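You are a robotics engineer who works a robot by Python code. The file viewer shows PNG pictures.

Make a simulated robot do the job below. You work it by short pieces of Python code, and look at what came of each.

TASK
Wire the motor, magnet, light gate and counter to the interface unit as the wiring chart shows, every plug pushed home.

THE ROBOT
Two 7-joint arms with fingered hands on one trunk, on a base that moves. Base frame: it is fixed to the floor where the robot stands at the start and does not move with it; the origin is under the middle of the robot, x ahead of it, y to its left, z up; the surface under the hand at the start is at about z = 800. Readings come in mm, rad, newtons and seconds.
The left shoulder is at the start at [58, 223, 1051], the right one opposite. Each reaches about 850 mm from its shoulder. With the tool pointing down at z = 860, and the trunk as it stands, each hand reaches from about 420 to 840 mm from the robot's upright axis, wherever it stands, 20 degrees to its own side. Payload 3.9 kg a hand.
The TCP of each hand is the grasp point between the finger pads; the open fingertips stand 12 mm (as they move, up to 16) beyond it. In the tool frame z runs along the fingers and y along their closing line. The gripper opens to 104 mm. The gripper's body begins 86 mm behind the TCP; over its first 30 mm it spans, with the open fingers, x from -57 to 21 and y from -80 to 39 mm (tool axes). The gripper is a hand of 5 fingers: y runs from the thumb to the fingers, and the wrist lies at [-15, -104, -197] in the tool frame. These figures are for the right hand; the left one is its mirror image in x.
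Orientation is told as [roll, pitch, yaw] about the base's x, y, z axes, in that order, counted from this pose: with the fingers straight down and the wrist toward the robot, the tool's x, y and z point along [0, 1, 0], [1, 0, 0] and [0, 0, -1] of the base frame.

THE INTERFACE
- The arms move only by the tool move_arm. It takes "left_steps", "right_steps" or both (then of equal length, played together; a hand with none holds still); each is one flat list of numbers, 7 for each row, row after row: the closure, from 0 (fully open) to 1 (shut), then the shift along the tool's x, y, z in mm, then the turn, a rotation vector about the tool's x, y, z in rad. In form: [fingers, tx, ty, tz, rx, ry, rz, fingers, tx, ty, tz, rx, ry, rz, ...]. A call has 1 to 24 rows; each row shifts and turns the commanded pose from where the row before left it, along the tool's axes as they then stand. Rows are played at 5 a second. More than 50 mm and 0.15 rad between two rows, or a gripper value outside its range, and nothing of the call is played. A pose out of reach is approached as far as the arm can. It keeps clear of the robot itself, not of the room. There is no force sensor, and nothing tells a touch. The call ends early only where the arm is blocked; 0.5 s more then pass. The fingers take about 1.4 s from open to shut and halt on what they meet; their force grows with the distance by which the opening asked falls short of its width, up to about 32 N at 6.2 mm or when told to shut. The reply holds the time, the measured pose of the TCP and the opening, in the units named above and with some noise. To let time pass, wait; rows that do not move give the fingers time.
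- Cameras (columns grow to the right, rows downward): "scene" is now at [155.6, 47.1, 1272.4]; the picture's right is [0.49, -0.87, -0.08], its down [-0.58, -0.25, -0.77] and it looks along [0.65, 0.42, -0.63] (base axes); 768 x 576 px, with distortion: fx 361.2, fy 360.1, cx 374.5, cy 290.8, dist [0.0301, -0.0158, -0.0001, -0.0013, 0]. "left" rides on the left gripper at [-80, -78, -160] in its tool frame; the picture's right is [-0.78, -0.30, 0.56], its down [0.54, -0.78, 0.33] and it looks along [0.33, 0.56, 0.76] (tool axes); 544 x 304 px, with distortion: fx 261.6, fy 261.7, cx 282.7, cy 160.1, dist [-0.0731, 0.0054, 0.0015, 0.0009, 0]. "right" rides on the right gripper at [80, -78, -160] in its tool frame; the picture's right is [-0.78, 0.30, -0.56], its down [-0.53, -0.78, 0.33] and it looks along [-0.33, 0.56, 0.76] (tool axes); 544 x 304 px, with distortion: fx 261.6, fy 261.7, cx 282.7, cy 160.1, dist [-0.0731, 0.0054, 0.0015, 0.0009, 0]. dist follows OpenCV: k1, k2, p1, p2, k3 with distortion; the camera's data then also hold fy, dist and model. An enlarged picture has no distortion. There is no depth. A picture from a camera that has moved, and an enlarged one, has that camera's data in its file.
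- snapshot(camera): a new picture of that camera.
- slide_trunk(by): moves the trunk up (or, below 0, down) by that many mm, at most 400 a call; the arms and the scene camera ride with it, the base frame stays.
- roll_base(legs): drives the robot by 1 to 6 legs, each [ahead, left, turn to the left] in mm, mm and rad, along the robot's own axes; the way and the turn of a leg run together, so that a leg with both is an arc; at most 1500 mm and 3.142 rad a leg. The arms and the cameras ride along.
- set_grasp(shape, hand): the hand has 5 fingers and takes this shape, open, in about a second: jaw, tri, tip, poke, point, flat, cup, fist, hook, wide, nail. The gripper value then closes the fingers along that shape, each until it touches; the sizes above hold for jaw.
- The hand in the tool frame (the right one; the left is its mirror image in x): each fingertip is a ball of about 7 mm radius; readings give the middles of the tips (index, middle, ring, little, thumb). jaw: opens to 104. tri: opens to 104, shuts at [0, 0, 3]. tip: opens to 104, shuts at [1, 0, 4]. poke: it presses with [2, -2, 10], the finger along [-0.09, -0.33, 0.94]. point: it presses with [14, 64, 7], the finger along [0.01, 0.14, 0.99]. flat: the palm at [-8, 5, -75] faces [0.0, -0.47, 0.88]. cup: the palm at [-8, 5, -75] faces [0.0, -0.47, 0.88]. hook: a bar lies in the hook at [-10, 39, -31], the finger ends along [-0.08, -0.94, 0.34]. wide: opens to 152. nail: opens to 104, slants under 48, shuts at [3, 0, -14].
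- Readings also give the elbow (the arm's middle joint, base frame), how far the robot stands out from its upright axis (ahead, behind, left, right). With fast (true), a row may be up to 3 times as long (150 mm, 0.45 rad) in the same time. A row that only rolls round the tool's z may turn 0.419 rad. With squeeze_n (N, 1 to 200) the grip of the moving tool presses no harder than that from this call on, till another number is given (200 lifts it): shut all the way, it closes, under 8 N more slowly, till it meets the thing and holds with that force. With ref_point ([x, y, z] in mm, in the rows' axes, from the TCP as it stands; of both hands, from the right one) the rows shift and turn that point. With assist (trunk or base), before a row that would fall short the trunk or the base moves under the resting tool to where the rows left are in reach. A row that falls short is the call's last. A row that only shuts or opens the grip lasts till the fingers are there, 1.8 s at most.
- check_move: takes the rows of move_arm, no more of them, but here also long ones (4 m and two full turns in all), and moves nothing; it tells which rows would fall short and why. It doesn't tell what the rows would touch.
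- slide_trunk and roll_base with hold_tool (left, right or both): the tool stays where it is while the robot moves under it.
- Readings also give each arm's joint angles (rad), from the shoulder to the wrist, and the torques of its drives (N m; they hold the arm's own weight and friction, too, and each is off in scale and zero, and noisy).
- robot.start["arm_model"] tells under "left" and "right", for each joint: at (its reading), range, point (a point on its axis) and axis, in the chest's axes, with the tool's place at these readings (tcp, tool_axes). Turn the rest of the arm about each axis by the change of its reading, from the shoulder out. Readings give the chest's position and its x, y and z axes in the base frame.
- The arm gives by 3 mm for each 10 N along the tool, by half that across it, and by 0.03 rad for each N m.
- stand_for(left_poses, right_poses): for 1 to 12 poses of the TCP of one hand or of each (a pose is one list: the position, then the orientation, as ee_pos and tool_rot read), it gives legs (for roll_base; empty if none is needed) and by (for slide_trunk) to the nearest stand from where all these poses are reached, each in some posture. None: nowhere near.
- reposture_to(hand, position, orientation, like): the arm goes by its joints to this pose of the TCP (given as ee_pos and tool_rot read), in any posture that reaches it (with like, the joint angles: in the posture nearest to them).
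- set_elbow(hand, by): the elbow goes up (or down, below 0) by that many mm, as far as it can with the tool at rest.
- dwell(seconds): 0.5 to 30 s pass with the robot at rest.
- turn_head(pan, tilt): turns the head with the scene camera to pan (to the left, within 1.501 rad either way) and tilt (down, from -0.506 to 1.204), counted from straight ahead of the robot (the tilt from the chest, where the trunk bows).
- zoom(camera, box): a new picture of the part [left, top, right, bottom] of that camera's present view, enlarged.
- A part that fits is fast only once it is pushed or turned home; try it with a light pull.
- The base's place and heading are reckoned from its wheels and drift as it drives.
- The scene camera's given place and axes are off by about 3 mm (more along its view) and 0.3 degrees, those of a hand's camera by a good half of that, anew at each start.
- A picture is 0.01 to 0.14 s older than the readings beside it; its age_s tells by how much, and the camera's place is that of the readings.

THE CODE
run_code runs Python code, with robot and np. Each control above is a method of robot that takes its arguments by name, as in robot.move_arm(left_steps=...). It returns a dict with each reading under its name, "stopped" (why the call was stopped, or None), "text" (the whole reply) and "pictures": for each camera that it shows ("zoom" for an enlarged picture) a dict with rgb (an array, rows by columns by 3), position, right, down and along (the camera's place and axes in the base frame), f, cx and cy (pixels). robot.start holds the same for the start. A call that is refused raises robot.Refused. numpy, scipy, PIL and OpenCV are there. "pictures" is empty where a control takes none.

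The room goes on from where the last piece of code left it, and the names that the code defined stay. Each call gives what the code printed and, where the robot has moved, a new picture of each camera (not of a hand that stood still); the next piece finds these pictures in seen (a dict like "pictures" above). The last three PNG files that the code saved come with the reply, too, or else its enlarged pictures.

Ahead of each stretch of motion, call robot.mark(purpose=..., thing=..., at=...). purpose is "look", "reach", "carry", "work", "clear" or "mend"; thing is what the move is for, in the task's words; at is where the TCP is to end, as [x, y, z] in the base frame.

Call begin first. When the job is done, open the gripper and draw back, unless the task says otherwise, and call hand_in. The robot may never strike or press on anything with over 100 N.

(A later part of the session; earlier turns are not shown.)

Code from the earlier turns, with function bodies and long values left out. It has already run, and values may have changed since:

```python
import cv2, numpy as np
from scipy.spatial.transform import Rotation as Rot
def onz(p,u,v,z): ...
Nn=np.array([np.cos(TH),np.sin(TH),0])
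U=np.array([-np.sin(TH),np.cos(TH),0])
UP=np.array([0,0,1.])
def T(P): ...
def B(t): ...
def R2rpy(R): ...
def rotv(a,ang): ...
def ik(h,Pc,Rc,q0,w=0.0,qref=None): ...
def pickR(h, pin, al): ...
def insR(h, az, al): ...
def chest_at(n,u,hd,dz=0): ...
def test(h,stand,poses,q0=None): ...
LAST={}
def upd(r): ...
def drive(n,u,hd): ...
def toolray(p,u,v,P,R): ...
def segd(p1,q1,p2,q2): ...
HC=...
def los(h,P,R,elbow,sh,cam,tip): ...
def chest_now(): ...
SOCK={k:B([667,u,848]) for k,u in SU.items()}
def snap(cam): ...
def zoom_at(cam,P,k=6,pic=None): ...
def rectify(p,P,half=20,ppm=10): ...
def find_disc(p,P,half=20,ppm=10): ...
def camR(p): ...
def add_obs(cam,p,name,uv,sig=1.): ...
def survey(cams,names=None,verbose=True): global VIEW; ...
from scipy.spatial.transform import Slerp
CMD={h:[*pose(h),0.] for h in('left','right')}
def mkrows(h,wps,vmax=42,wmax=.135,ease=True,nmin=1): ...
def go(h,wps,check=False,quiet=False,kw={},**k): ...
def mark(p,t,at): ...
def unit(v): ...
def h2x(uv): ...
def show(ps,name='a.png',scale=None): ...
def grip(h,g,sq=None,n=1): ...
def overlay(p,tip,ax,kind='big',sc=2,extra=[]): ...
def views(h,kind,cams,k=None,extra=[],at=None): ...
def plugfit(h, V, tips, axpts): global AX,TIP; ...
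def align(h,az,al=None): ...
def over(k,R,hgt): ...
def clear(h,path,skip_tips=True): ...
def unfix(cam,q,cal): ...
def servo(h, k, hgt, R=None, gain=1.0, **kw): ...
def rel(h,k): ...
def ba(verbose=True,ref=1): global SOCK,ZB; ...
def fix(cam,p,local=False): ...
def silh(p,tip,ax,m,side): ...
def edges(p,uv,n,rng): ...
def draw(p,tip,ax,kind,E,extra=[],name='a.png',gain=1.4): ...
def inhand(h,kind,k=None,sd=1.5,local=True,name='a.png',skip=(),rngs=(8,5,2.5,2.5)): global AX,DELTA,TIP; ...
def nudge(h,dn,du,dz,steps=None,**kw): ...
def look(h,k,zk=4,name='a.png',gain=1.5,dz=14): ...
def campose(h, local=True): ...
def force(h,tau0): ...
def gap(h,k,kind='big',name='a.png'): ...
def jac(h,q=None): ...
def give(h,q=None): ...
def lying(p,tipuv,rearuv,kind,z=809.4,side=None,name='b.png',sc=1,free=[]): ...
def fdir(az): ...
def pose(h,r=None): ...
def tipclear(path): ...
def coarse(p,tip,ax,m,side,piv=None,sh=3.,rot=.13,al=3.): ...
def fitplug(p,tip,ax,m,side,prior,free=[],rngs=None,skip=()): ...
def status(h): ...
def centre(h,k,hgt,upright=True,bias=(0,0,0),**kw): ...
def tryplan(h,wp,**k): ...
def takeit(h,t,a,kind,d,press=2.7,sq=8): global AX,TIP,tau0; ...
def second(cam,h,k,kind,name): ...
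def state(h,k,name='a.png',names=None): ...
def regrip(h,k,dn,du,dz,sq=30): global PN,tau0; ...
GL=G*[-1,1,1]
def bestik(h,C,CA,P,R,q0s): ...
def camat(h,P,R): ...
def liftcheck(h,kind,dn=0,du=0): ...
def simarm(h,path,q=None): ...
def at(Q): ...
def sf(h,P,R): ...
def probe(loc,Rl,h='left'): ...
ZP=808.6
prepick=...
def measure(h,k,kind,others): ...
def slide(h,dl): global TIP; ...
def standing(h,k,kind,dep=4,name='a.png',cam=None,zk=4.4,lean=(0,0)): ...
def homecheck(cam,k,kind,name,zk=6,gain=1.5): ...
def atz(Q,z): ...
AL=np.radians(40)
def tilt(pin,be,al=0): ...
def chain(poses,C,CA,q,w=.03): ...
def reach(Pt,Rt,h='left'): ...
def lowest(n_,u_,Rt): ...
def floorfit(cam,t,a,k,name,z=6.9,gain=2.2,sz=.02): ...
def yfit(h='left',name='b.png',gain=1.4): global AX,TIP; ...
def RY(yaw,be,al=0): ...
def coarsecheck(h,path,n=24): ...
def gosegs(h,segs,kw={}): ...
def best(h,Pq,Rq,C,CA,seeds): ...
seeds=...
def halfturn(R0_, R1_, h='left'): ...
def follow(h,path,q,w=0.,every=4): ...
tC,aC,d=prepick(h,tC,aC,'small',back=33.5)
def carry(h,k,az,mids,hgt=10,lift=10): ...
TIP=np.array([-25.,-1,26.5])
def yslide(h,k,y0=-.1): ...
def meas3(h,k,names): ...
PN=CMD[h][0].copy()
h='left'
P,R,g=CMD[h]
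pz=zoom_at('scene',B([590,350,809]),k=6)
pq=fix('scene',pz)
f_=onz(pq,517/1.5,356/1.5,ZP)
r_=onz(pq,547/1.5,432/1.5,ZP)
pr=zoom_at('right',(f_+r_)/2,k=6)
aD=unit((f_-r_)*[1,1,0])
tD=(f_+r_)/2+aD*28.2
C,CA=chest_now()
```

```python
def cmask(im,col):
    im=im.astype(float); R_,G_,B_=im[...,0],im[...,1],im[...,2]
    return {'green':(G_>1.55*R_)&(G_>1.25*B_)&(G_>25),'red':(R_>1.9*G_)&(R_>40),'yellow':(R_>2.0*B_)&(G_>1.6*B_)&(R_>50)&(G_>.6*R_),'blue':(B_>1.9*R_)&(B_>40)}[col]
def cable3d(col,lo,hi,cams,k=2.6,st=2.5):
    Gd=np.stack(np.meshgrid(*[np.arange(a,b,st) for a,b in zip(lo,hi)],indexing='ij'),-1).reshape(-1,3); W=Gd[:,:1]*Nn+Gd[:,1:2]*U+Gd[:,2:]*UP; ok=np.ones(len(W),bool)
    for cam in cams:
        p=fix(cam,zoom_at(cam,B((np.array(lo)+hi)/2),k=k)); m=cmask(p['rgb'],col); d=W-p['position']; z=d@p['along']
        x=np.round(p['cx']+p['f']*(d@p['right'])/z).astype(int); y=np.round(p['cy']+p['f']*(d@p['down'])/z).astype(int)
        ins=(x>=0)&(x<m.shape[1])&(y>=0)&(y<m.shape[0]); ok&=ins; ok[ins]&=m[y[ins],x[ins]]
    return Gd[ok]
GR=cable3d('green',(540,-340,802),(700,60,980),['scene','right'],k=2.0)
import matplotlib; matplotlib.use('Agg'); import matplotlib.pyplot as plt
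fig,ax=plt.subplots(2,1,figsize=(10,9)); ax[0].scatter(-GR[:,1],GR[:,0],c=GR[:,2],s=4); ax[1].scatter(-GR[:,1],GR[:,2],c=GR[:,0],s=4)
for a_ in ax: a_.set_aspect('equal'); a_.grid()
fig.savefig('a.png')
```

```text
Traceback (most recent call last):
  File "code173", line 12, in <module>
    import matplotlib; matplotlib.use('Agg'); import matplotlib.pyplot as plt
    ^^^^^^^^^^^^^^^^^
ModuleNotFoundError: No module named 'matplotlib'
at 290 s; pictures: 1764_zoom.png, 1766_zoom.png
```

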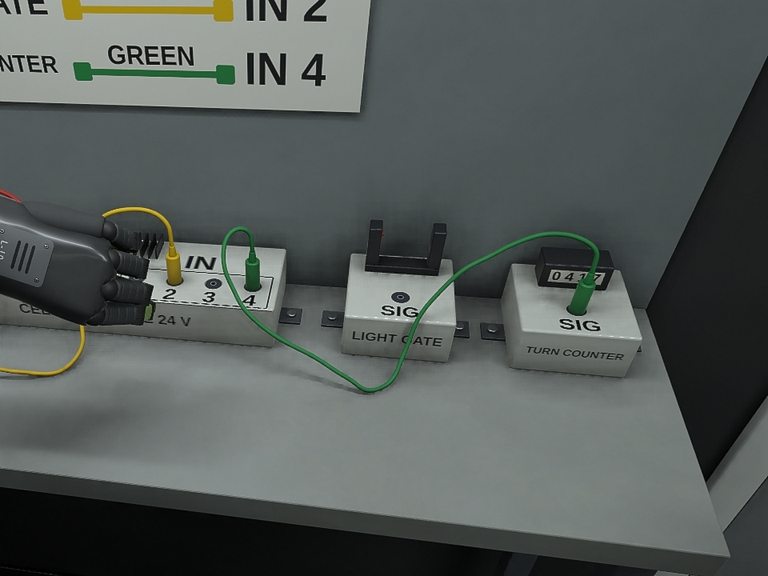

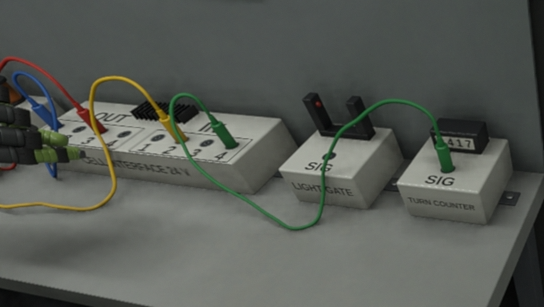

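```python
for u0 in range(-260,40,15):
    s_=GR[(GR[:,1]>=u0)&(GR[:,1]<u0+15)]
    if len(s_): print(u0,len(s_),s_.min(0)[[0,2]],np.median(s_,0)[[0,2]],s_.max(0)[[0,2]])
def hclear(h,P,R,pts):
    m=np.array([1 if h=='right' else -1,1,1]); out=[]
    for i,(p,q,r_) in enumerate(HC):
        Q=np.array([T(P+R@(m*(np.array(p)*(1-t)+np.array(q)*t))) for t in np.linspace(0,1,6)])
        D=np.linalg.norm(Q[:,None]-pts[None],axis=2); j=np.unravel_index(D.argmin(),D.shape); out.append((round(D.min()-r_,1),i,pts[j[1]].tolist()))
    return min(out)
for az in (0,-.3,-.5,-.7,-.9,-1.1):
    Ri=insR('left',az,AL); print(az,[hclear('left',SOCK['GATE']+UP*z,Ri,GR) for z in (45,24)],clear('left',[[SOCK['GATE']+UP*22,Ri,1]]),best('left',SOCK['GATE']+UP*33,Ri,C,CA,seeds))
```

```text
-260 60 [657.5 914.5] [665.  919.5] [675.  924.5]
-245 58 [652.5 904.5] [662.5 912. ] [670. 917.]
-230 68 [647.5 894.5] [657.5 902. ] [665.  909.5]
-215 73 [642.5 889.5] [652.5 894.5] [662.5 902. ]
-200 33 [540. 872.] [645. 887.] [655.  974.5]
-185 89 [540.  844.5] [550. 942.] [642.5 967. ]
-170 76 [550.  804.5] [616.25 822.  ] [630.  934.5]
-155 90 [540. 802.] [570.  819.5] [602.5 889.5]
-140 40 [572.5 802. ] [580. 807.] [587.5 814.5]
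-125 28 [580.  804.5] [582.5 812. ] [587.5 819.5]
-110 19 [582.5 814.5] [585.  819.5] [587.5 827. ]
-95 24 [587.5 822. ] [590.  829.5] [595. 837.]
-80 34 [590. 827.] [592.5 834.5] [597.5 842. ]
-65 41 [590. 832.] [595.  839.5] [600. 847.]
-50 32 [595. 837.] [600. 847.] [602.5 854.5]
-35 197 [600. 847.] [622.5 879.5] [667.5 924.5]
-20 487 [607.5 842. ] [665.  869.5] [677.5 924.5]
-5 177 [622.5 832. ] [657.5 904.5] [690. 917.]
10 182 [677.5 829.5] [687.5 854.5] [697.5 894.5]
0 [(np.float64(11.1), 4, [647.5, -197.5, 889.5]), (np.float64(0.1), 4, [645.0, -190.0, 877.0])] (11.4, 0, 3, (628, 733, -215, -113, 0, 848.6)) (array([ 1.83,  0.4 , -1.85,  1.28,  1.29, -0.37, -0.59]), 0.72, array([ 337.,  178., 1078.]))
-0.3 [(np.float64(15.4), 3, [647.5, -197.5, 889.5]), (np.float64(3.7), 3, [645.0, -187.5, 874.5])] (11.4, 0, 3, (628, 733, -215, -113, 0, 848.6)) (array([ 2.05,  0.28, -2.38,  1.12,  0.31,  0.37,  0.61]), 0.19, array([ 333.,  144., 1139.]))
-0.5 [(np.float64(18.4), 3, [647.5, -192.5, 879.5]), (np.float64(6.1), 3, [640.0, -182.5, 869.5])] (11.4, 0, 3, (628, 733, -215, -113, 0, 848.6)) (array([ 1.85,  0.34, -2.  ,  0.92, -0.24,  0.67,  0.79]), 0.56, array([ 341.,  160., 1084.]))
-0.7 [(np.float64(19.3), 3, [645.0, -187.5, 874.5]), (np.float64(8.7), 3, [640.0, -182.5, 869.5])] (11.4, 0, 3, (628, 733, -215, -113, 0, 848.6)) (array([ 1.67,  0.26, -1.55,  0.61, -0.63,  1.07,  0.73]), 0.58, array([ 345.,  131., 1035.]))
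-0.9 [(np.float64(19.1), 10, [640.0, 2.5, 909.5]), (np.float64(9.5), 10, [640.0, 5.0, 907.0])] (11.4, 0, 3, (628, 733, -215, -113, 0, 848.6)) None
-1.1 [(np.float64(13.8), 10, [652.5, 5.0, 912.0]), (np.float64(4.6), 10, [650.0, 7.5, 907.0])] (1.0, 0, 9, (740, 800, -900, 2000, 0, 2000)) None
at 290 s; pictures: none, as the robot has not moved
```

```python
h='left'; P,R,g=CMD[h]
M=halfturn(pickR(h,aC,AL),insR(h,-.4,AL))(.5)
def sl(Ra,Rb,s_): return Slerp([0,1],Rot.from_matrix([Ra,Rb]))(s_).as_matrix()
Rp=pickR(h,aD,AL); tgt=tD-aD*34-Rp@GL
APP=[(B([535,170,915]),M,.77),(B([535,280,905]),sl(M,Rp,.65),.79),(tgt+UP*45-aD*35,Rp,.80)]
Ri=insR(h,-.5,AL)
def CARRY(P,Rp,Ri,Pi): return [(P+UP*8-aD*6,Rp,1),(P+UP*45-aD*50,sl(Rp,M,.15),1),(B([535,240,890]),sl(Rp,M,.6),1),(B([535,100,905]),M,1),(B([560,-60,920]),sl(M,Ri,.7),1),(B([625,-135,912]),Ri,1),(Pi,Ri,1)]
CAR=[(tgt,Rp,.8)]+CARRY(tgt,Rp,Ri,SOCK['GATE']+UP*44)
rows,path=mkrows(h,APP+CAR,vmax=45,wmax=.145); coarsecheck(h,path)
tryplan(h,APP,vmax=45,wmax=.145)
follow(h,path,np.array(LAST['left_joint angles']),w=.02,every=5)
```

```text
turn 3.157377376028141
60 [[559, 79, 904], [550, 103, 909], [545, 120, 912], [539, 147, 914], [536, 165, 915], [532, 193, 915], [529, 213, 913], [527, 244, 910], [533, 274, 906], [541, 294, 900], [557, 325, 876], [580, 356, 837], [562, 342, 851], [551, 317, 866], [542, 282, 880], [538, 257, 887], [532, 206, 895], [533, 141, 901], [535, 98, 905], [538, 37, 912], [543, -3, 917], [561, -62, 920], [592, -107, 917], [665, -158, 892]]
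every row is in reach
29 rows (57.7, 25, 0, (445, 740, -402, 640, 0, 802.4)) 
0 [559.  79. 904.] [ 1.23  1.1  -0.93  1.64 -1.15  0.9   1.31] err 0 mg 0.87 elbow [199. 368. 987.]
5 [545. 120. 912.] [ 1.02  1.34 -0.92  1.86 -0.99  0.31  1.74] err 0 mg 0.66 elbow [ 129.  408. 1005.]
10 [536. 165. 915.] [ 1.73  1.5  -1.82  2.05 -0.41 -0.32  1.79] err 0 mg 0.46 elbow [  98.  421. 1050.]
15 [529. 213. 913.] [ 1.48  1.43 -1.67  2.21 -0.3  -1.11  2.09] err 0 mg 0.31 elbow [ 118.  415. 1037.]
20 [530. 264. 908.] [ 1.34  1.2  -1.41  2.1  -0.02 -1.76  2.35] err 0 mg 0.25 elbow [ 179.  384. 1005.]
25 [551. 313. 887.] [ 1.41  0.97 -1.3   1.68  0.35 -2.01  2.7 ] err 15 mg 0.00 elbow [238. 340. 996.]
30 [575. 352. 838.] [ 1.4   0.9  -1.32  1.38  0.45 -1.91  2.81] err 0 mg 0.09 elbow [252. 323. 988.]
35 [545. 294. 876.] [ 1.31  1.13 -1.4   1.94  0.05 -1.8   2.5 ] err 0 mg 0.21 elbow [195. 373. 994.]
40 [533. 225. 892.] [ 1.2   1.33 -1.41  2.17 -0.29 -1.33  2.17] err 0 mg 0.35 elbow [ 139.  404. 1009.]
45 [534. 119. 903.] [ 1.25  1.35 -1.38  2.17 -0.28 -0.71  1.72] err 0 mg 0.34 elbow [ 134.  407. 1017.]
50 [540.  17. 915.] [ 1.55  1.2  -1.58  2.03 -0.01 -0.25  1.02] err 0 mg 0.48 elbow [ 186.  384. 1030.]
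55 [574. -84. 919.] [ 2.09  0.76 -2.17  1.66  0.07  0.21  0.75] err 0 mg 0.40 elbow [ 277.  290. 1132.]
59 [ 665. -158.  892.] [ 1.89  0.34 -2.04  0.93 -0.2   0.67  0.78] err 0 mg 0.53 elbow [ 340.  159. 1094.]
at 290 s; pictures: scene
```

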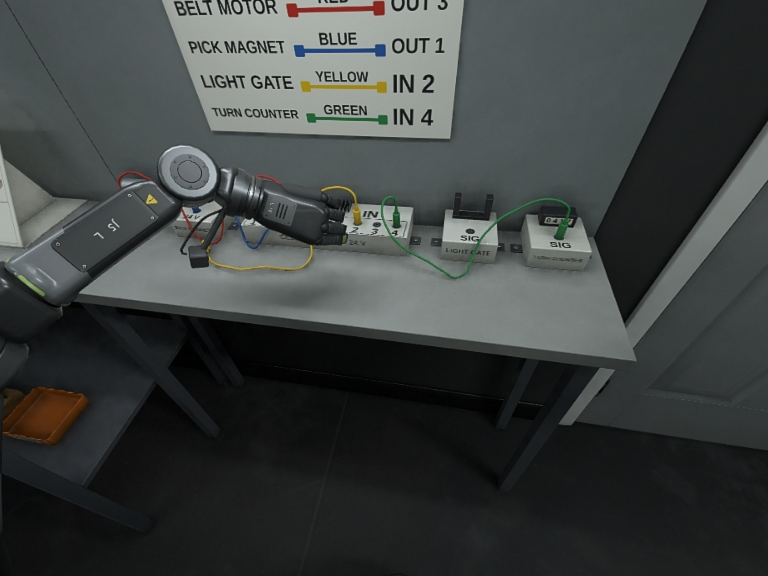

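```python
h='left'
mark('reach','yellow plug for the light gate',tgt)
go(h,APP,vmax=45,wmax=.145)
pl=zoom_at('left',tD-aD*25,k=3); show([pl],'a.png')
pz=zoom_at('scene',tD-aD*25,k=6); show([pz],'b.png')
```

```text
left tcp [569.42 346.08 854.89] off cmd [ 0.25  0.59 -0.79] rot off [-5. -2.  4.] w 21.6 q [ 1.61  0.89 -1.55  1.33  0.72 -1.94  2.96] elbow [ 264.  319. 1027.]
at 298 s; pictures: scene, left, a.png, b.png
```

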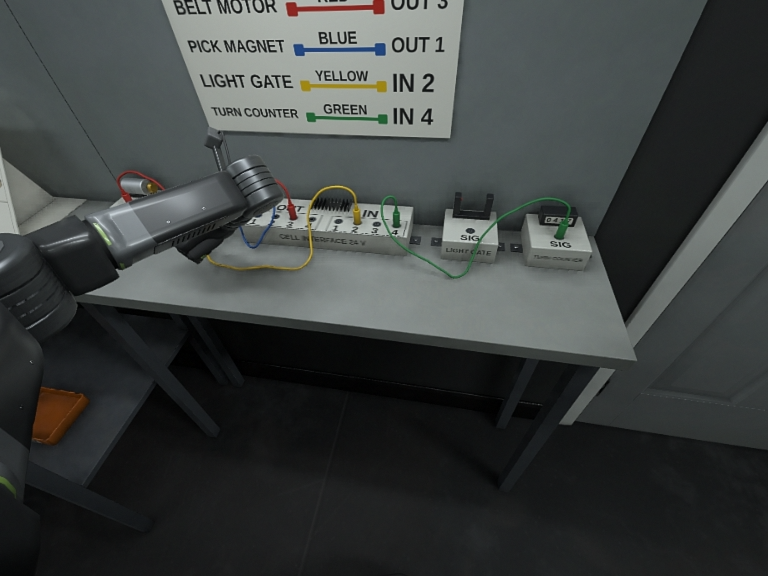

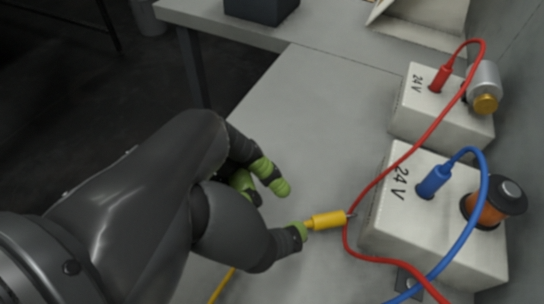

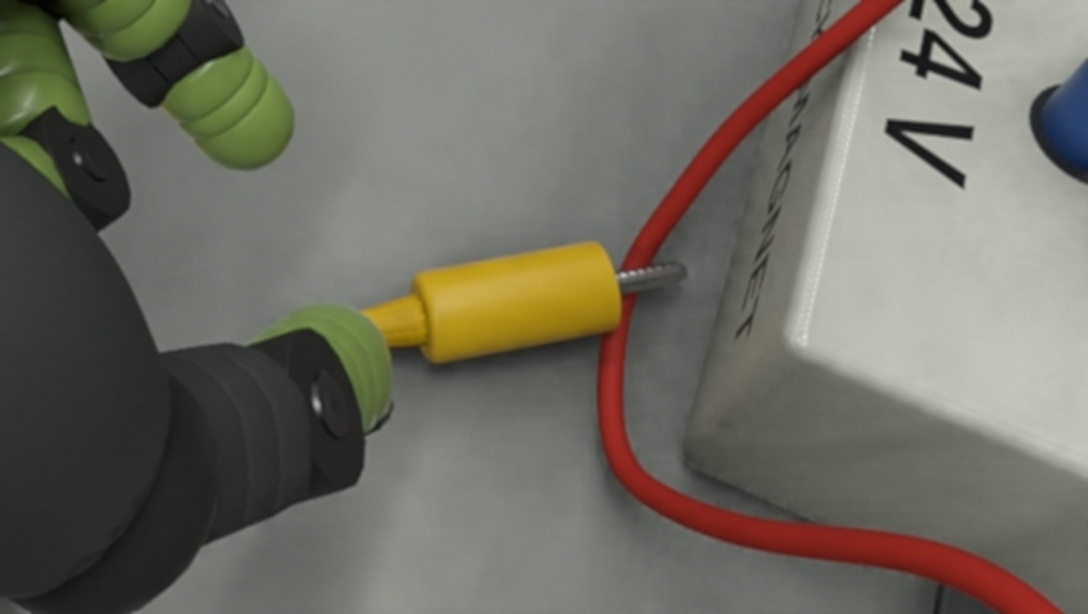

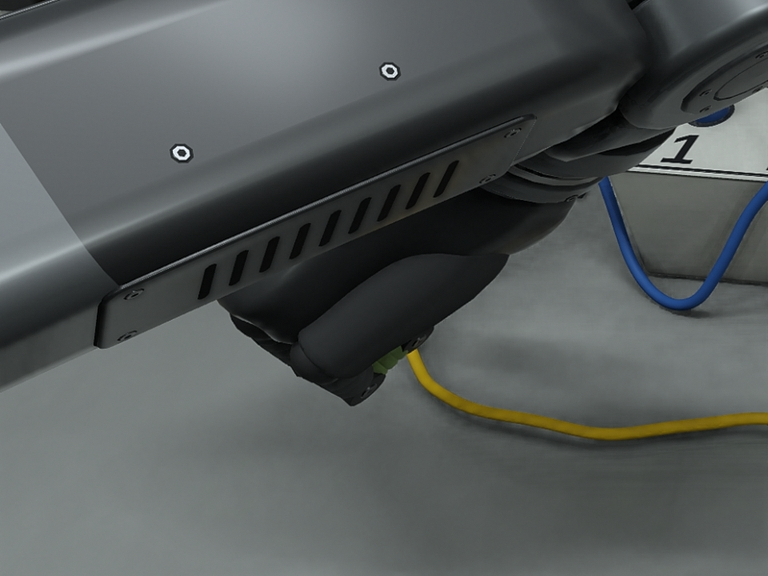

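```python
h='left'
p=fix('left',pl); tD,aD=lying(p,(686/2,270/2),(425/2,318/2),'small',z=ZP,name='b.png'); aD=unit(aD*[1,1,0])
Rp=pickR(h,aD,AL); tgt=tD-aD*33-Rp@GL
wp=[(tgt+UP*25-aD*8,Rp,.79),(tgt+UP*9,Rp,.79)]
print(reach(tgt-UP*3,Rp))
if tryplan(h,wp,vmax=18):
    go(h,wp,vmax=18)
    tD,aD,d=prepick(h,tD,aD,'small',back=33)
```

```text
tip [626.31 389.79 808.6 ] dir [0.81 0.58 0.  ] {0: (15, 0.29), 1: (10, -0.03), 2: (4, -0.21), 3: (5, -0.82), 4: (7, 0.23), 5: (4, -0.46)} 
every row is in reach
4 rows (28.3, 0, 0, (445, 740, -402, 640, 0, 802.4)) 
left tcp [594.89 369.9  817.73] off cmd [-1.81  0.   -1.95] rot off [-5.  4.  1.] w 21.7 q [ 1.58  0.87 -1.61  1.21  0.69 -1.74  2.89] elbow [ 268.  316. 1018.]
plug tip [624.51 389.33 808.52] dir [0.82 0.58 0.01] {0: (15, 0.6), 1: (10, -0.18), 2: (4, 0.36), 3: (5, -0.47), 4: (7, 0.41), 5: (4, 0.34)}
grasp point - pinch [-0.09 -0.31 -7.38]
at 299 s; pictures: scene, left, b.png, a.png
```

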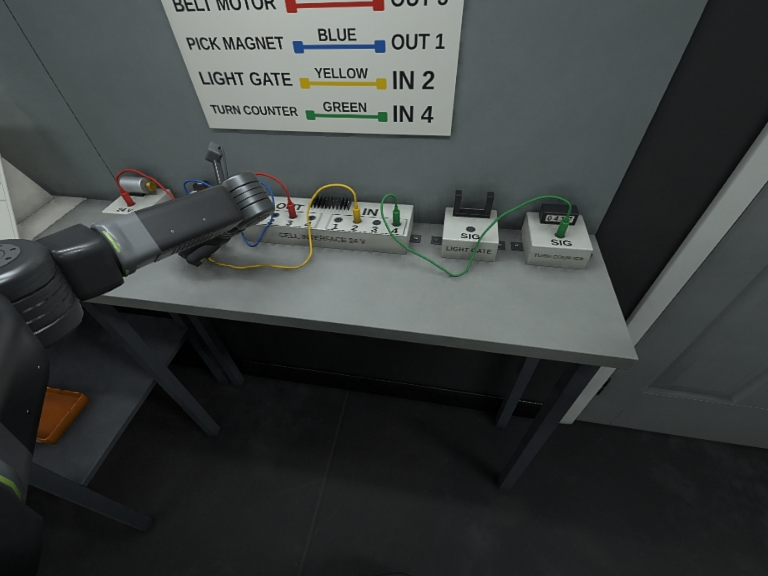

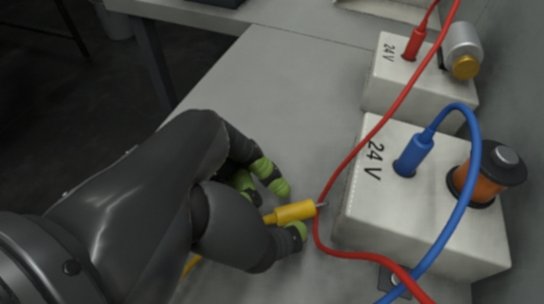

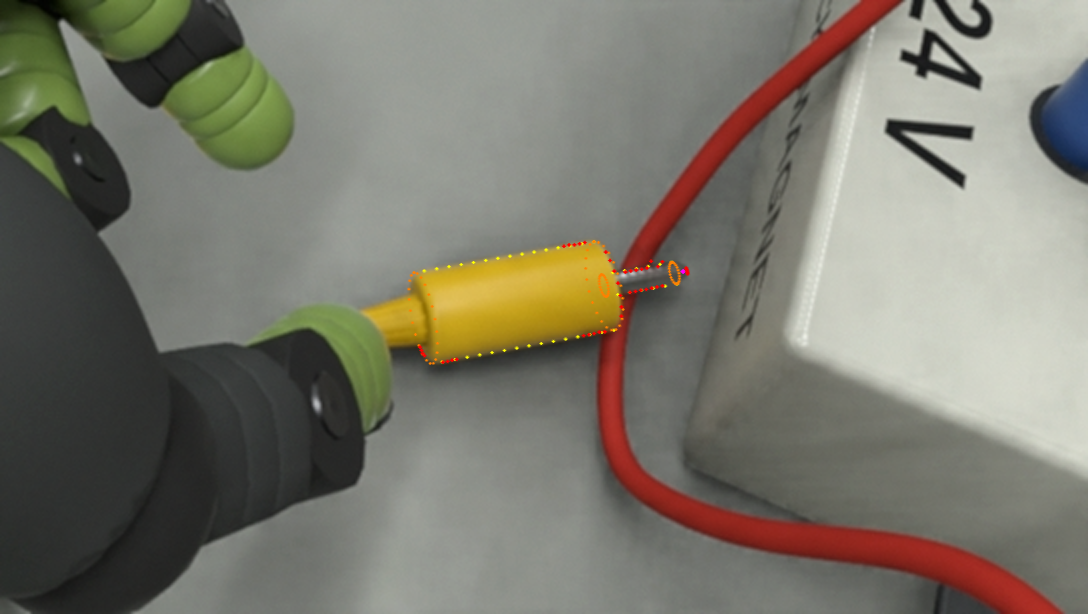

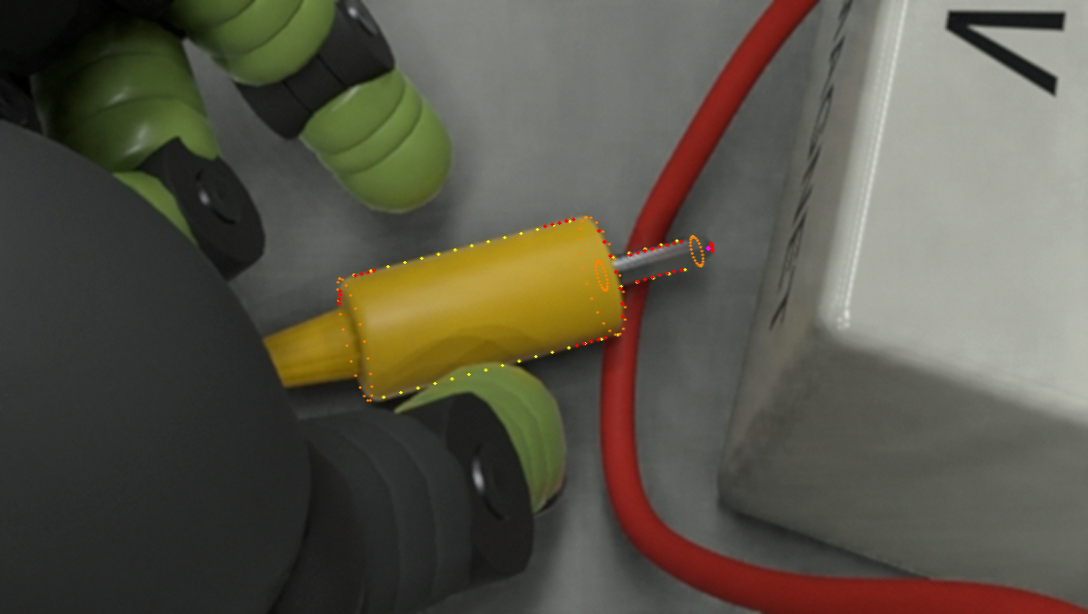

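```python
h='left'; k='GATE'
takeit(h,tD,aD,'small',d,press=2.0,sq=9)
P,R,g=CMD[h]; Ri=align(h,-.5); Pi=over(k,Ri,12)
wp=CARRY(P+UP*8,R,Ri,Pi); rows,path=mkrows(h,wp,vmax=47,wmax=.147); coarsecheck(h,path); print(clear(h,path[3:]),tipclear(path[2:-1]))
GR2=GR[GR[:,0]>565]
print(min(hclear(h,p_[0],p_[1],GR2) for p_ in path), min(np.linalg.norm(GR2-T(p_[0]+p_[1]@TIP),axis=1).min() for p_ in path))
```

```text
pinch [598.78 370.84 809.65] F [-0.15  0.77 -4.3 ]
left tcp [595.69 369.87 812.03] off cmd [-0.93  0.25  1.72] rot off [-2.  3.  4.] w 8.1 q [ 1.57  0.87 -1.6   1.2   0.68 -1.73  2.9 ] elbow [ 268.  314. 1013.]
[[-1.0, 11.6, 5.1], [9.0, -3.8, -47.4], [25.3, -7.0, -55.7], [38.4, -7.6, -62.2], [-0.9, -13.5, 3.7]]
TIP [-25.19  -1.61  25.8 ] slant 39.8 side 0.9 tip to pinch 32.3 axis off pinch [ 0.58 -1.18  0.73] {0: (15, 0.21), 1: (10, -0.39), 2: (4, 0.08), 3: (5, 0.12), 4: (7, 0.1), 5: (4, 0.01)}
30 [[589, 364, 831], [572, 355, 850], [552, 331, 867], [548, 318, 873], [545, 305, 877], [542, 292, 880], [538, 264, 886], [536, 249, 888], [534, 232, 891], [532, 213, 894], [532, 169, 899], [533, 146, 901], [534, 123, 903], [535, 101, 905], [537, 60, 910], [538, 40, 912], [540, 20, 914], [542, 0, 917], [552, -40, 920], [560, -59, 920], [572, -80, 919], [589, -102, 917], [643, -147, 905], [661, -158, 896]]
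every row is in reach
(22.2, 26, 0, (700, 728, -200, -128, 0, 895)) (20.5, 26, (628, 733, -215, -113, 0, 848.6))
(np.float64(18.7), 3, [647.5, -192.5, 879.5]) 32.77530537752697
at 300 s; pictures: scene, left, b.png
```

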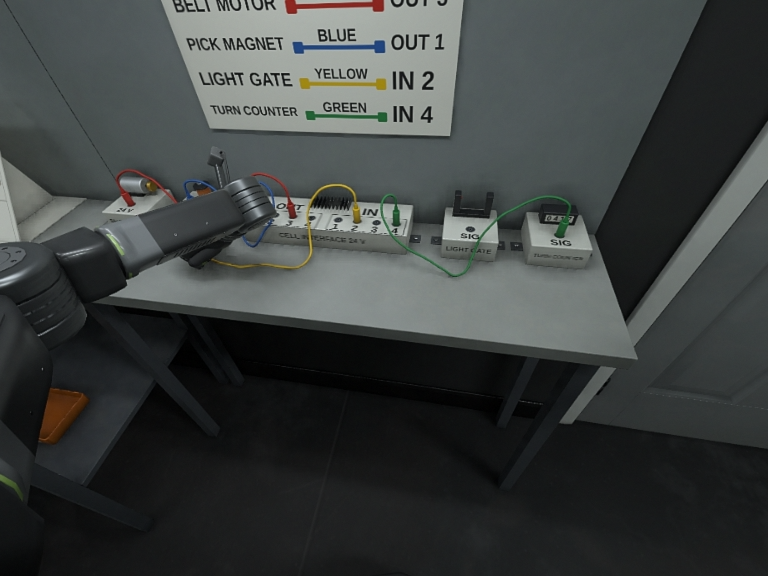

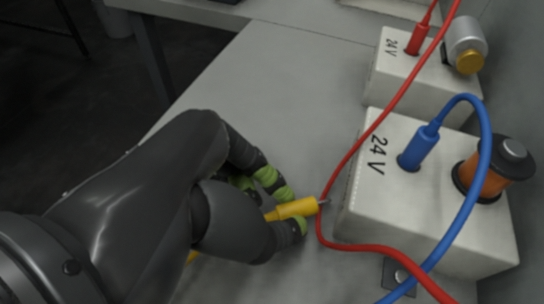

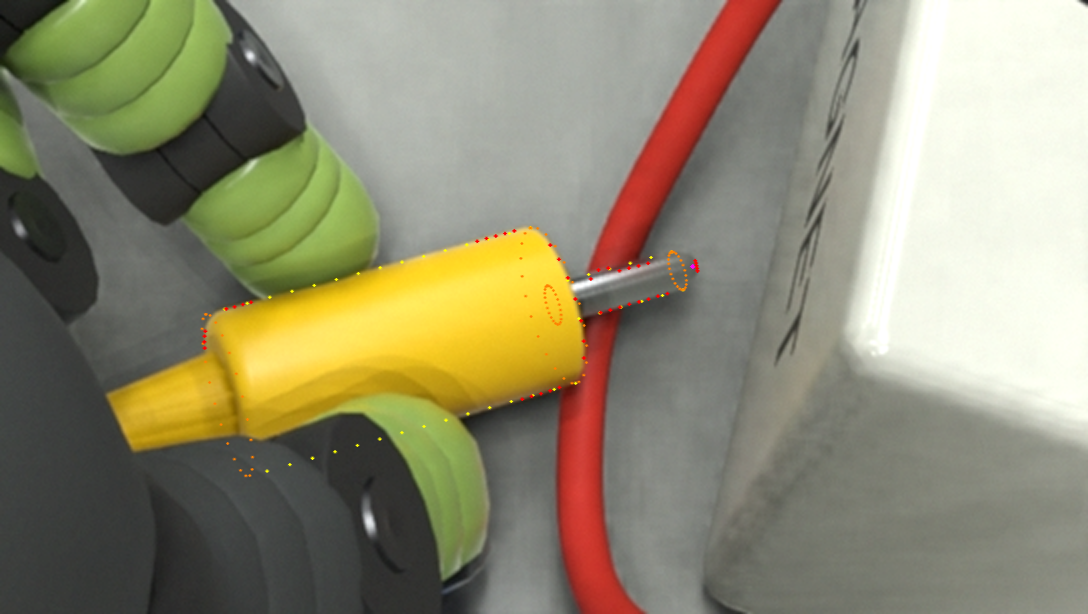

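```python
h='left'; k='GATE'; P,R,g=CMD[h]
mark('carry','yellow plug to the light gate',Pi)
r0,p0=mkrows(h,[(P+UP*4,R,1),(P+UP*12,R,1)],vmax=4.2,ease=False)
save=list(CMD[h]); CMD[h]=list(p0[-1]); wp=CARRY(P+UP*12,R,Ri,Pi); r1,p1=mkrows(h,wp,vmax=47,wmax=.147); CMD[h]=save
RW=np.vstack([r0,r1]); PT=p0+p1; n1=len(RW)-24; print(len(RW))
r=upd(robot.move_arm(left_steps=[float(x) for x in RW[:n1].ravel()])); CMD[h]=list(PT[n1-1])
ft=LAST['left_fingertips']; print(ft[0],ft[4])
if not r['stopped'] and ft[0][1]-ft[4][1]>19:
    r=upd(robot.move_arm(left_steps=[float(x) for x in RW[n1:].ravel()],squeeze_n=6.5)); CMD[h]=list(PT[-1]); status(h)
    ft=LAST['left_fingertips']; print(ft[0],ft[4])
    if ft[0][1]-ft[4][1]>16: meas3(h,k,['IN1','IN3','GATE'])
```

```text
33
[-0.8, 10.0, 3.1] [-0.9, -13.9, 1.6]
left tcp [ 661.96 -158.75  896.  ] off cmd [ 0.89 -0.74  0.23] rot off [-2. -3. -3.] w 7.7 q [ 1.77  0.38 -1.74  0.96 -0.63  0.71  1.  ] elbow [ 343.  175. 1066.]
[-0.8, 10.0, 3.1] [-1.0, -13.9, 2.6]
(70, 'right') 3 off [ 0.71 -0.02 -0.03  0.    1.17 -1.16] maxres 0.14
(70, 'scene') 2 off [ 0.01  0.02  0.02 -0.05  0.03  0.06] maxres 0.02
TIP [-22.97  -2.96  27.79] slant 43.7 side -0.3 tip to pinch 33.2 axis off pinch [ 1.92 -0.84  2.  ] {0: (15, -0.0), 1: (10, -0.65), 2: (4, 0.1), 3: (5, 0.07), 4: (7, 0.3), 5: (4, 0.16)}
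tip-socket (local) [ 4.27 -1.4  13.18] lean [ 4.11 -0.97] delta [ 0.02 -0.23  0.46]
slid 2.1 off [ 3.11 -0.1   3.25] tip-socket [ 5.48 -2.89 12.42]
at 308 s; pictures: scene, left, a.png, b.png, c.png
```

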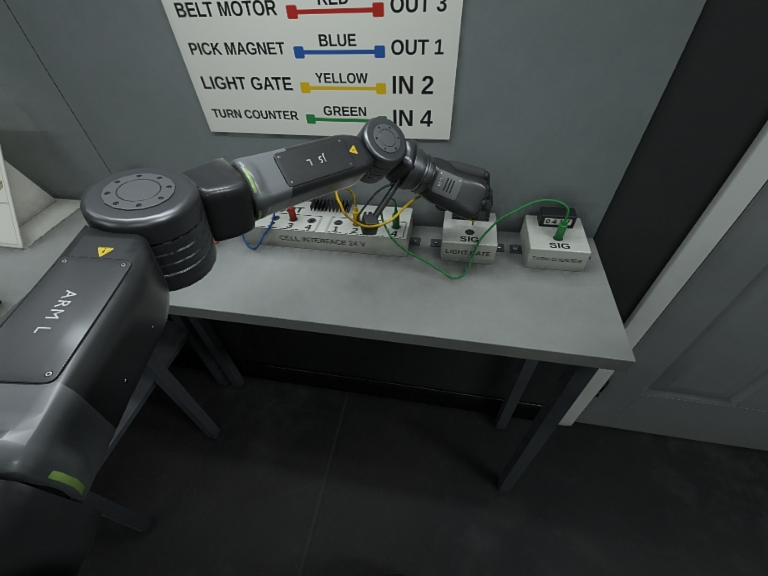

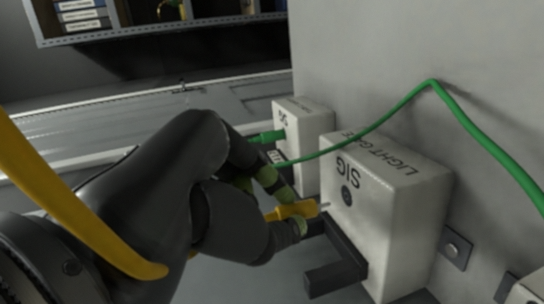

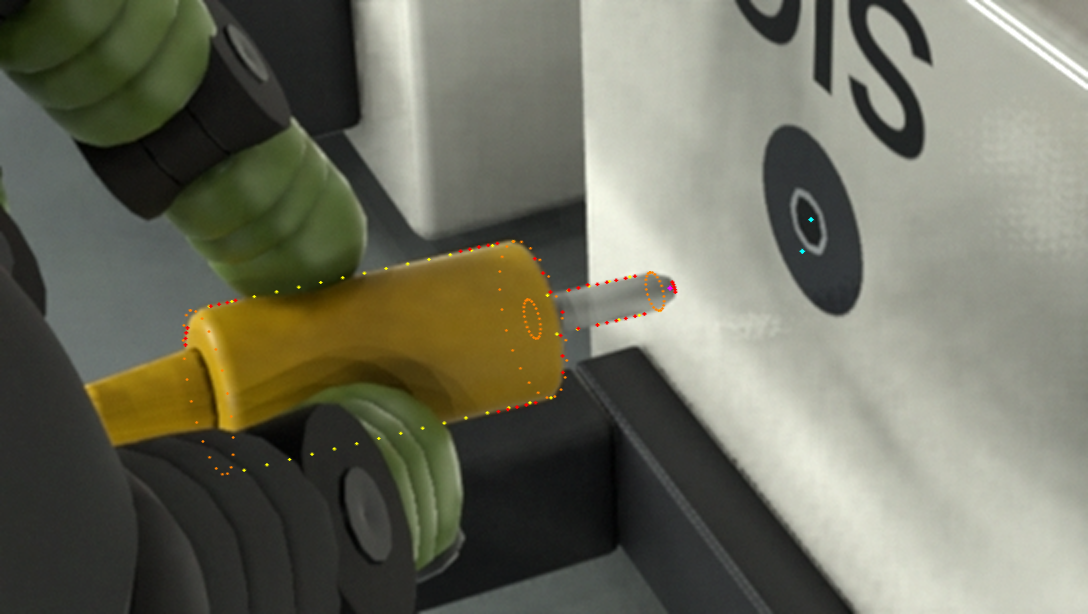

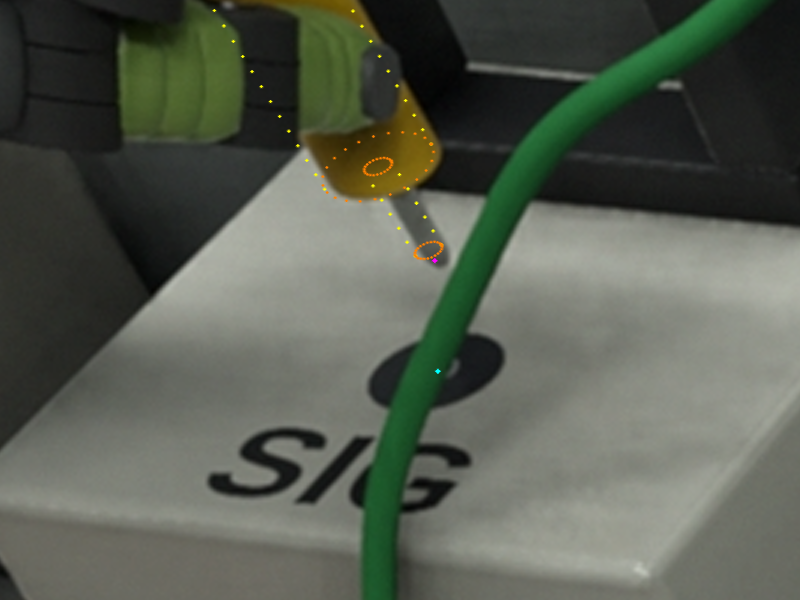

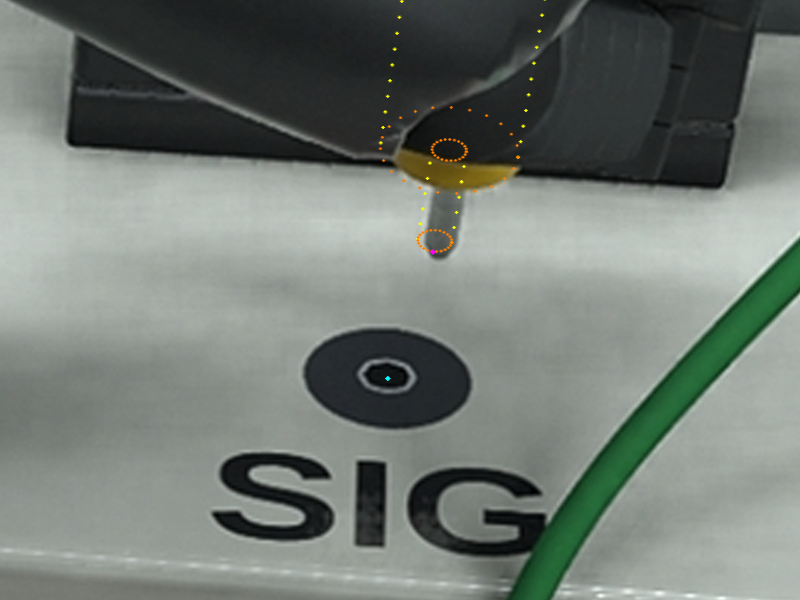

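```python
h='left'; k='GATE'
slide(h,.8)
centre(h,k,2.8,vmax=6,wmax=.035)
survey([h,'scene'],['IN1','IN3','GATE'],verbose=False); ba(False)
inhand(h,'small',k,sd=2.5); yslide(h,k,y0=.15)
second('scene',h,k,'small','c.png')
show([zoom_at('scene',B([620,-20,900]),k=3.5)],'b.png',scale=1.4)
```

```text
left tcp [ 658.42 -158.42  888.17] off cmd [ 0.66 -3.26  1.13] rot off [-3. -4. -2.] w 7.7 q [ 1.77  0.36 -1.75  0.91 -0.62  0.77  1.04] elbow [ 339.  169. 1065.]
(71, 'left') 1 off [ 0.16  0.43 -0.1  -0.76  0.33  0.09] maxres 0.01
(71, 'scene') 2 off [ 0.04  0.04  0.   -0.11  0.09  0.11] maxres 0.03
TIP [-21.98  -2.3   28.86] slant 46.1 side 0.7 tip to pinch 33.3 axis off pinch [ 2.06 -0.76  1.99] {0: (16, 0.39), 1: (10, -0.9), 2: (4, 0.02), 3: (5, 0.55), 4: (7, 0.12), 5: (4, 0.14)}
tip-socket (local) [-0.31 -1.14  4.32] lean [ 1.64 -2.13] delta [ 0.49  0.42 -0.08]
slid 2.6 off [3.58 0.15 3.45] tip-socket [ 1.14 -3.    3.24]
at 309 s; pictures: scene, left, a.png, c.png, b.png
```

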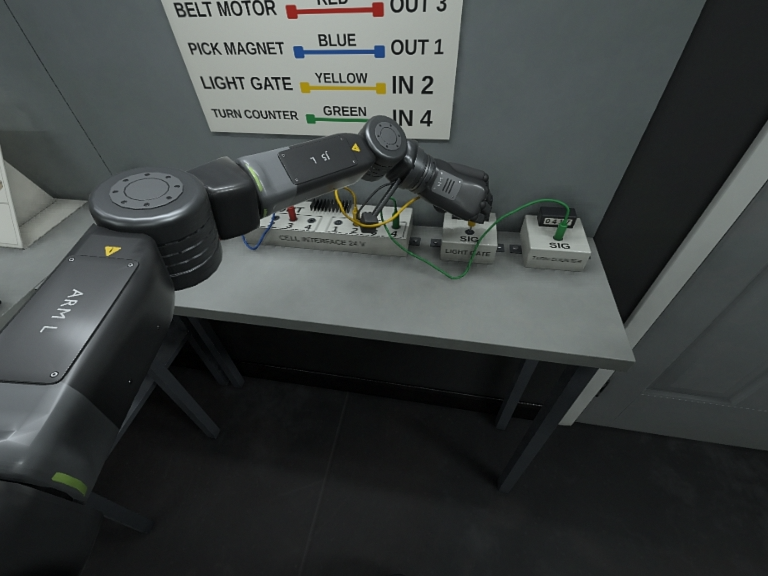

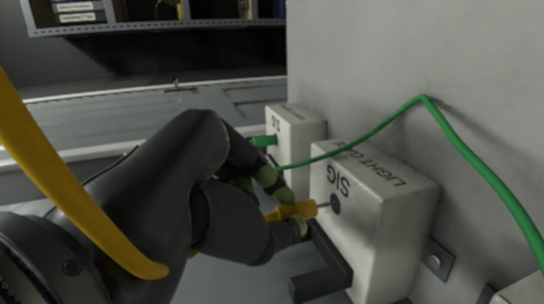

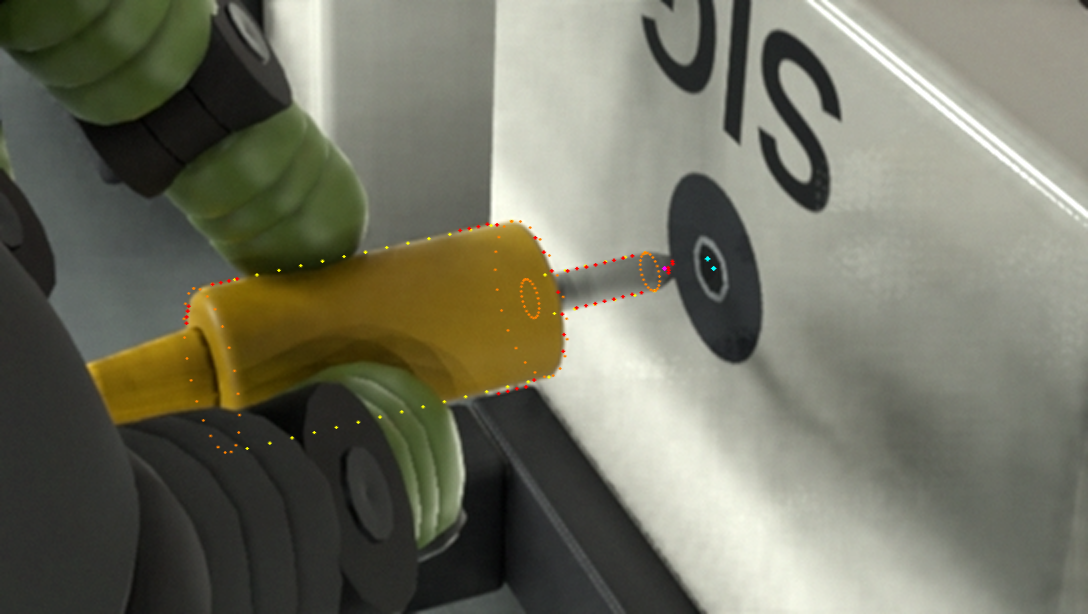

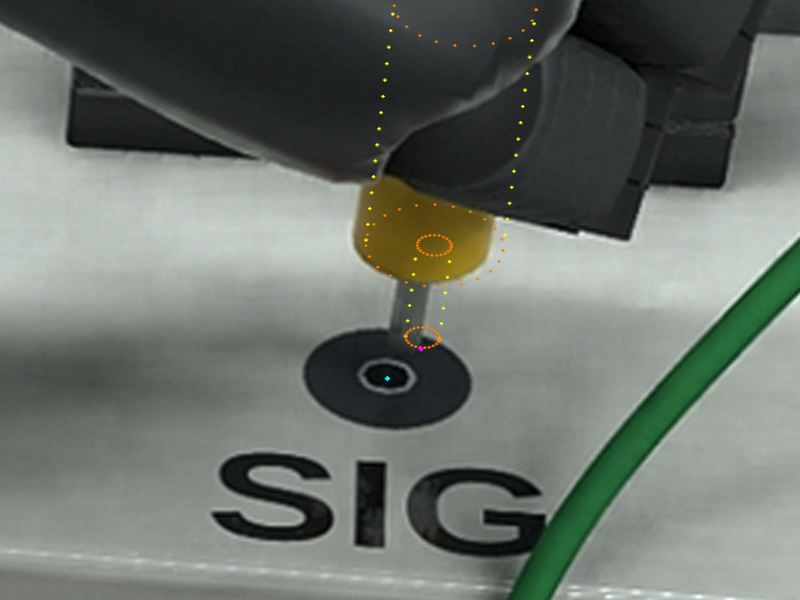

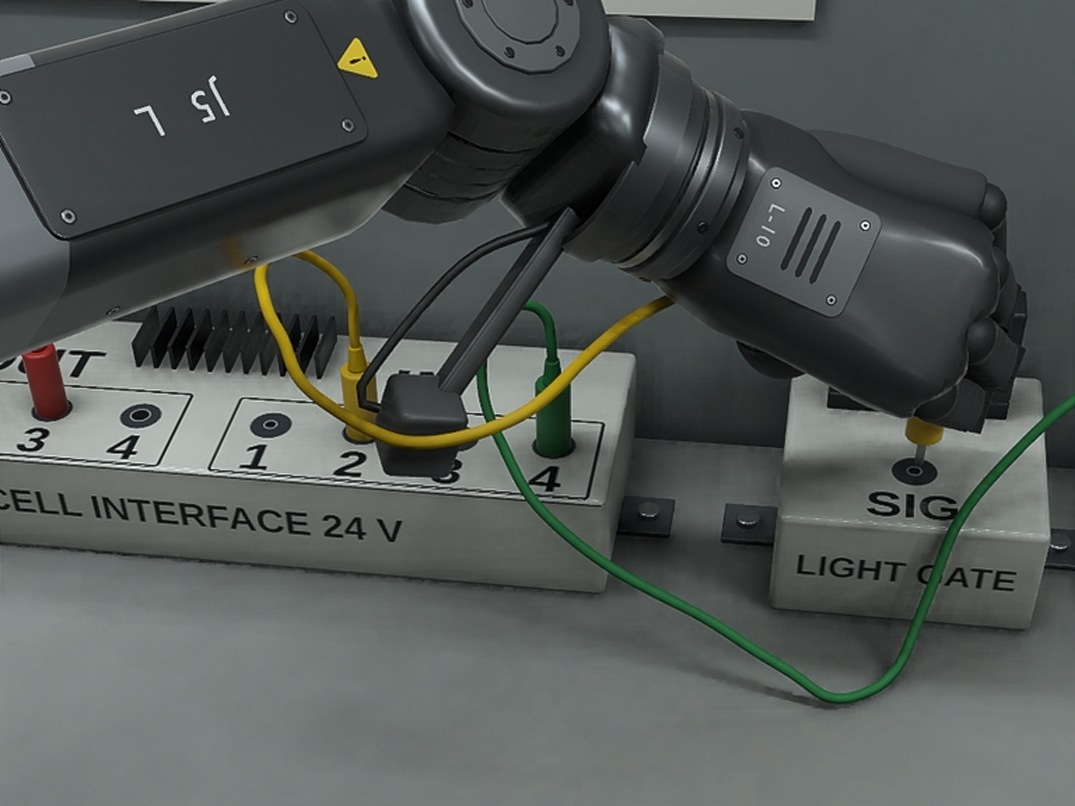

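```python
h='left'; k='GATE'
slide(h,-1.9); P,R=pose(h); print(T(P+R@TIP+DELTA-SOCK[k]))
nudge(h,-.2,1.5,-3.0,nmin=2,ease=False,quiet=True)
survey([h,'scene'],['IN1','IN3','GATE'],verbose=False); ba(False)
inhand(h,'small',k,sd=2.5); slide(h,.8); P,R=pose(h); print(T(P+R@TIP+DELTA-SOCK[k]))
second('scene',h,k,'small','c.png')
```

```text
[ 0.07 -1.63  4.03]
(72, 'left') 1 off [-0.43 -0.02  0.07  0.06 -0.76  0.11] maxres 0.01
(72, 'scene') 2 off [ 0.04  0.03  0.01 -0.06  0.11  0.1 ] maxres 0.03
TIP [-21.67  -2.08  29.23] slant 46.8 side 1.1 tip to pinch 33.4 axis off pinch [ 2.12 -0.76  2.01] {0: (15, 0.36), 1: (10, 0.09), 2: (4, -0.15), 3: (5, -0.07), 4: (7, -0.09), 5: (4, -0.08)}
tip-socket (local) [-1.75  0.66  1.39] lean [ 2.07 -2.7 ] delta [ 0.01 -0.29  0.53]
[-1.3   0.09  1.06]
at 310 s; pictures: scene, a.png, c.png
```

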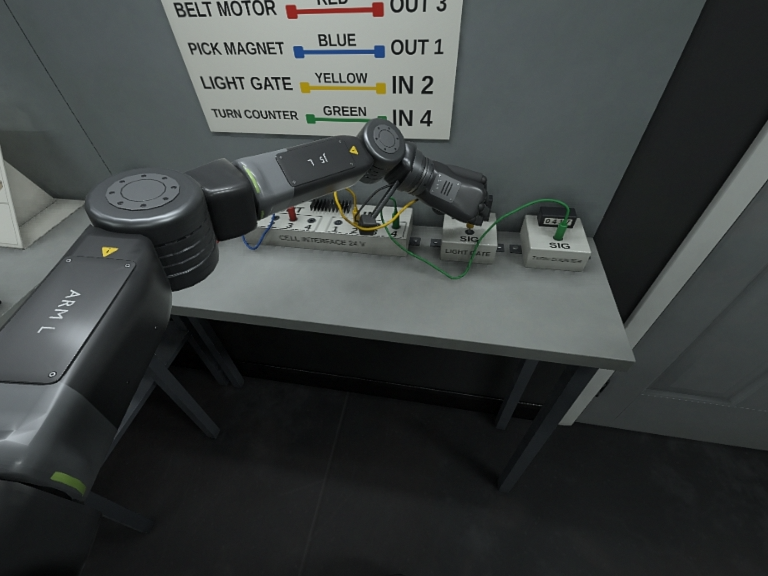

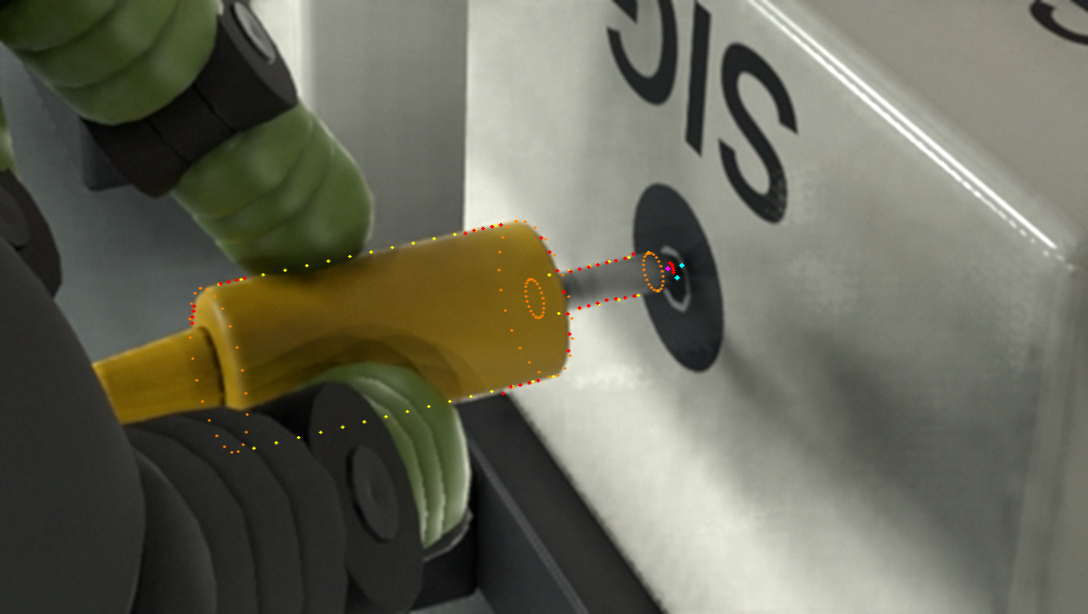

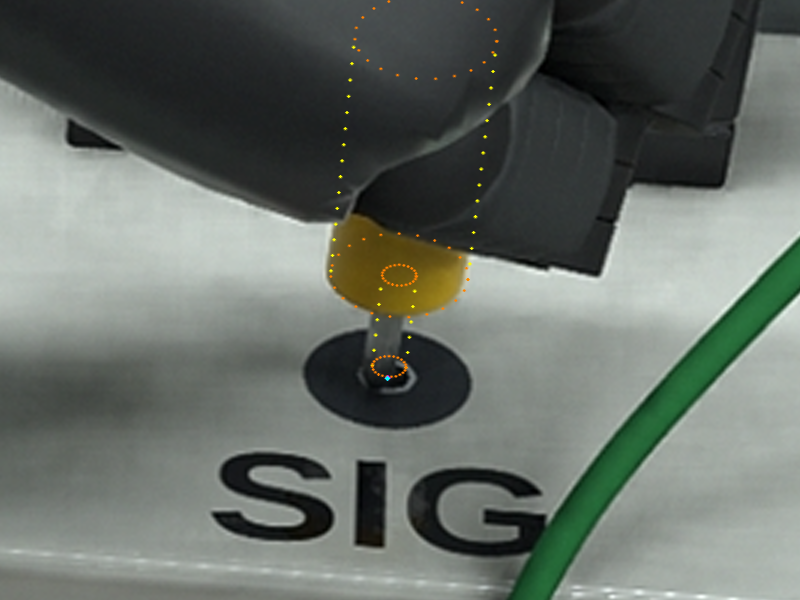

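```python
h='left'; P,R,g=CMD[h]
mark('work','yellow plug into the light gate',P+B([2,-1,-5]))
tau0=np.array(LAST['left_joint torques'])
go(h,[(P+B([1.4,-.6,-.2]),R,g),(P+B([1.6,-.7,-3.5]),R,g),(P+B([2.3,-1.2,-8]),R,g)],vmax=2.0,ease=False)
p=state(h,'GATE')
t,a=standing(h,'GATE','small',dep=3.2,name='a.png')
show([zoom_at('scene',SOCK['GATE']+UP*10,k=6)],'b.png')
```

```text
left tcp [ 659.4  -156.94  878.21] off cmd [-0.46 -2.08  2.17] rot off [-3. -4. -1.] w 6.5 q [ 1.75  0.36 -1.74  0.9  -0.61  0.77  1.02] elbow [ 338.  165. 1056.]
(72, 'scene') 2 off [ 0.04  0.03  0.01 -0.06  0.1   0.1 ] maxres 0.03
(73, 'left') 1 off [-0.44 -0.13  0.08  0.26 -0.75  0.08] maxres 0.01
pinch rel socket [-3.11  0.21 28.99] along fingers -2.8 tips [-0.8 10.   3.1] [  1.8 -12.4   3.3] F [-0.18  0.42 -3.47]
left tip-socket [ 0.02 -0.01 -3.42] lean of top [-0.74 -0.88] pinch off axis [-2.71  0.72 -0.02] pinch above barrel front 19.0 {0: (14, 0.11), 1: (10, 0.11), 2: (4, 0.0), 3: (5, 0.1), 4: (7, 0.14), 5: (4, 0.07)}
at 312 s; pictures: scene, left, a.png, b.png
```

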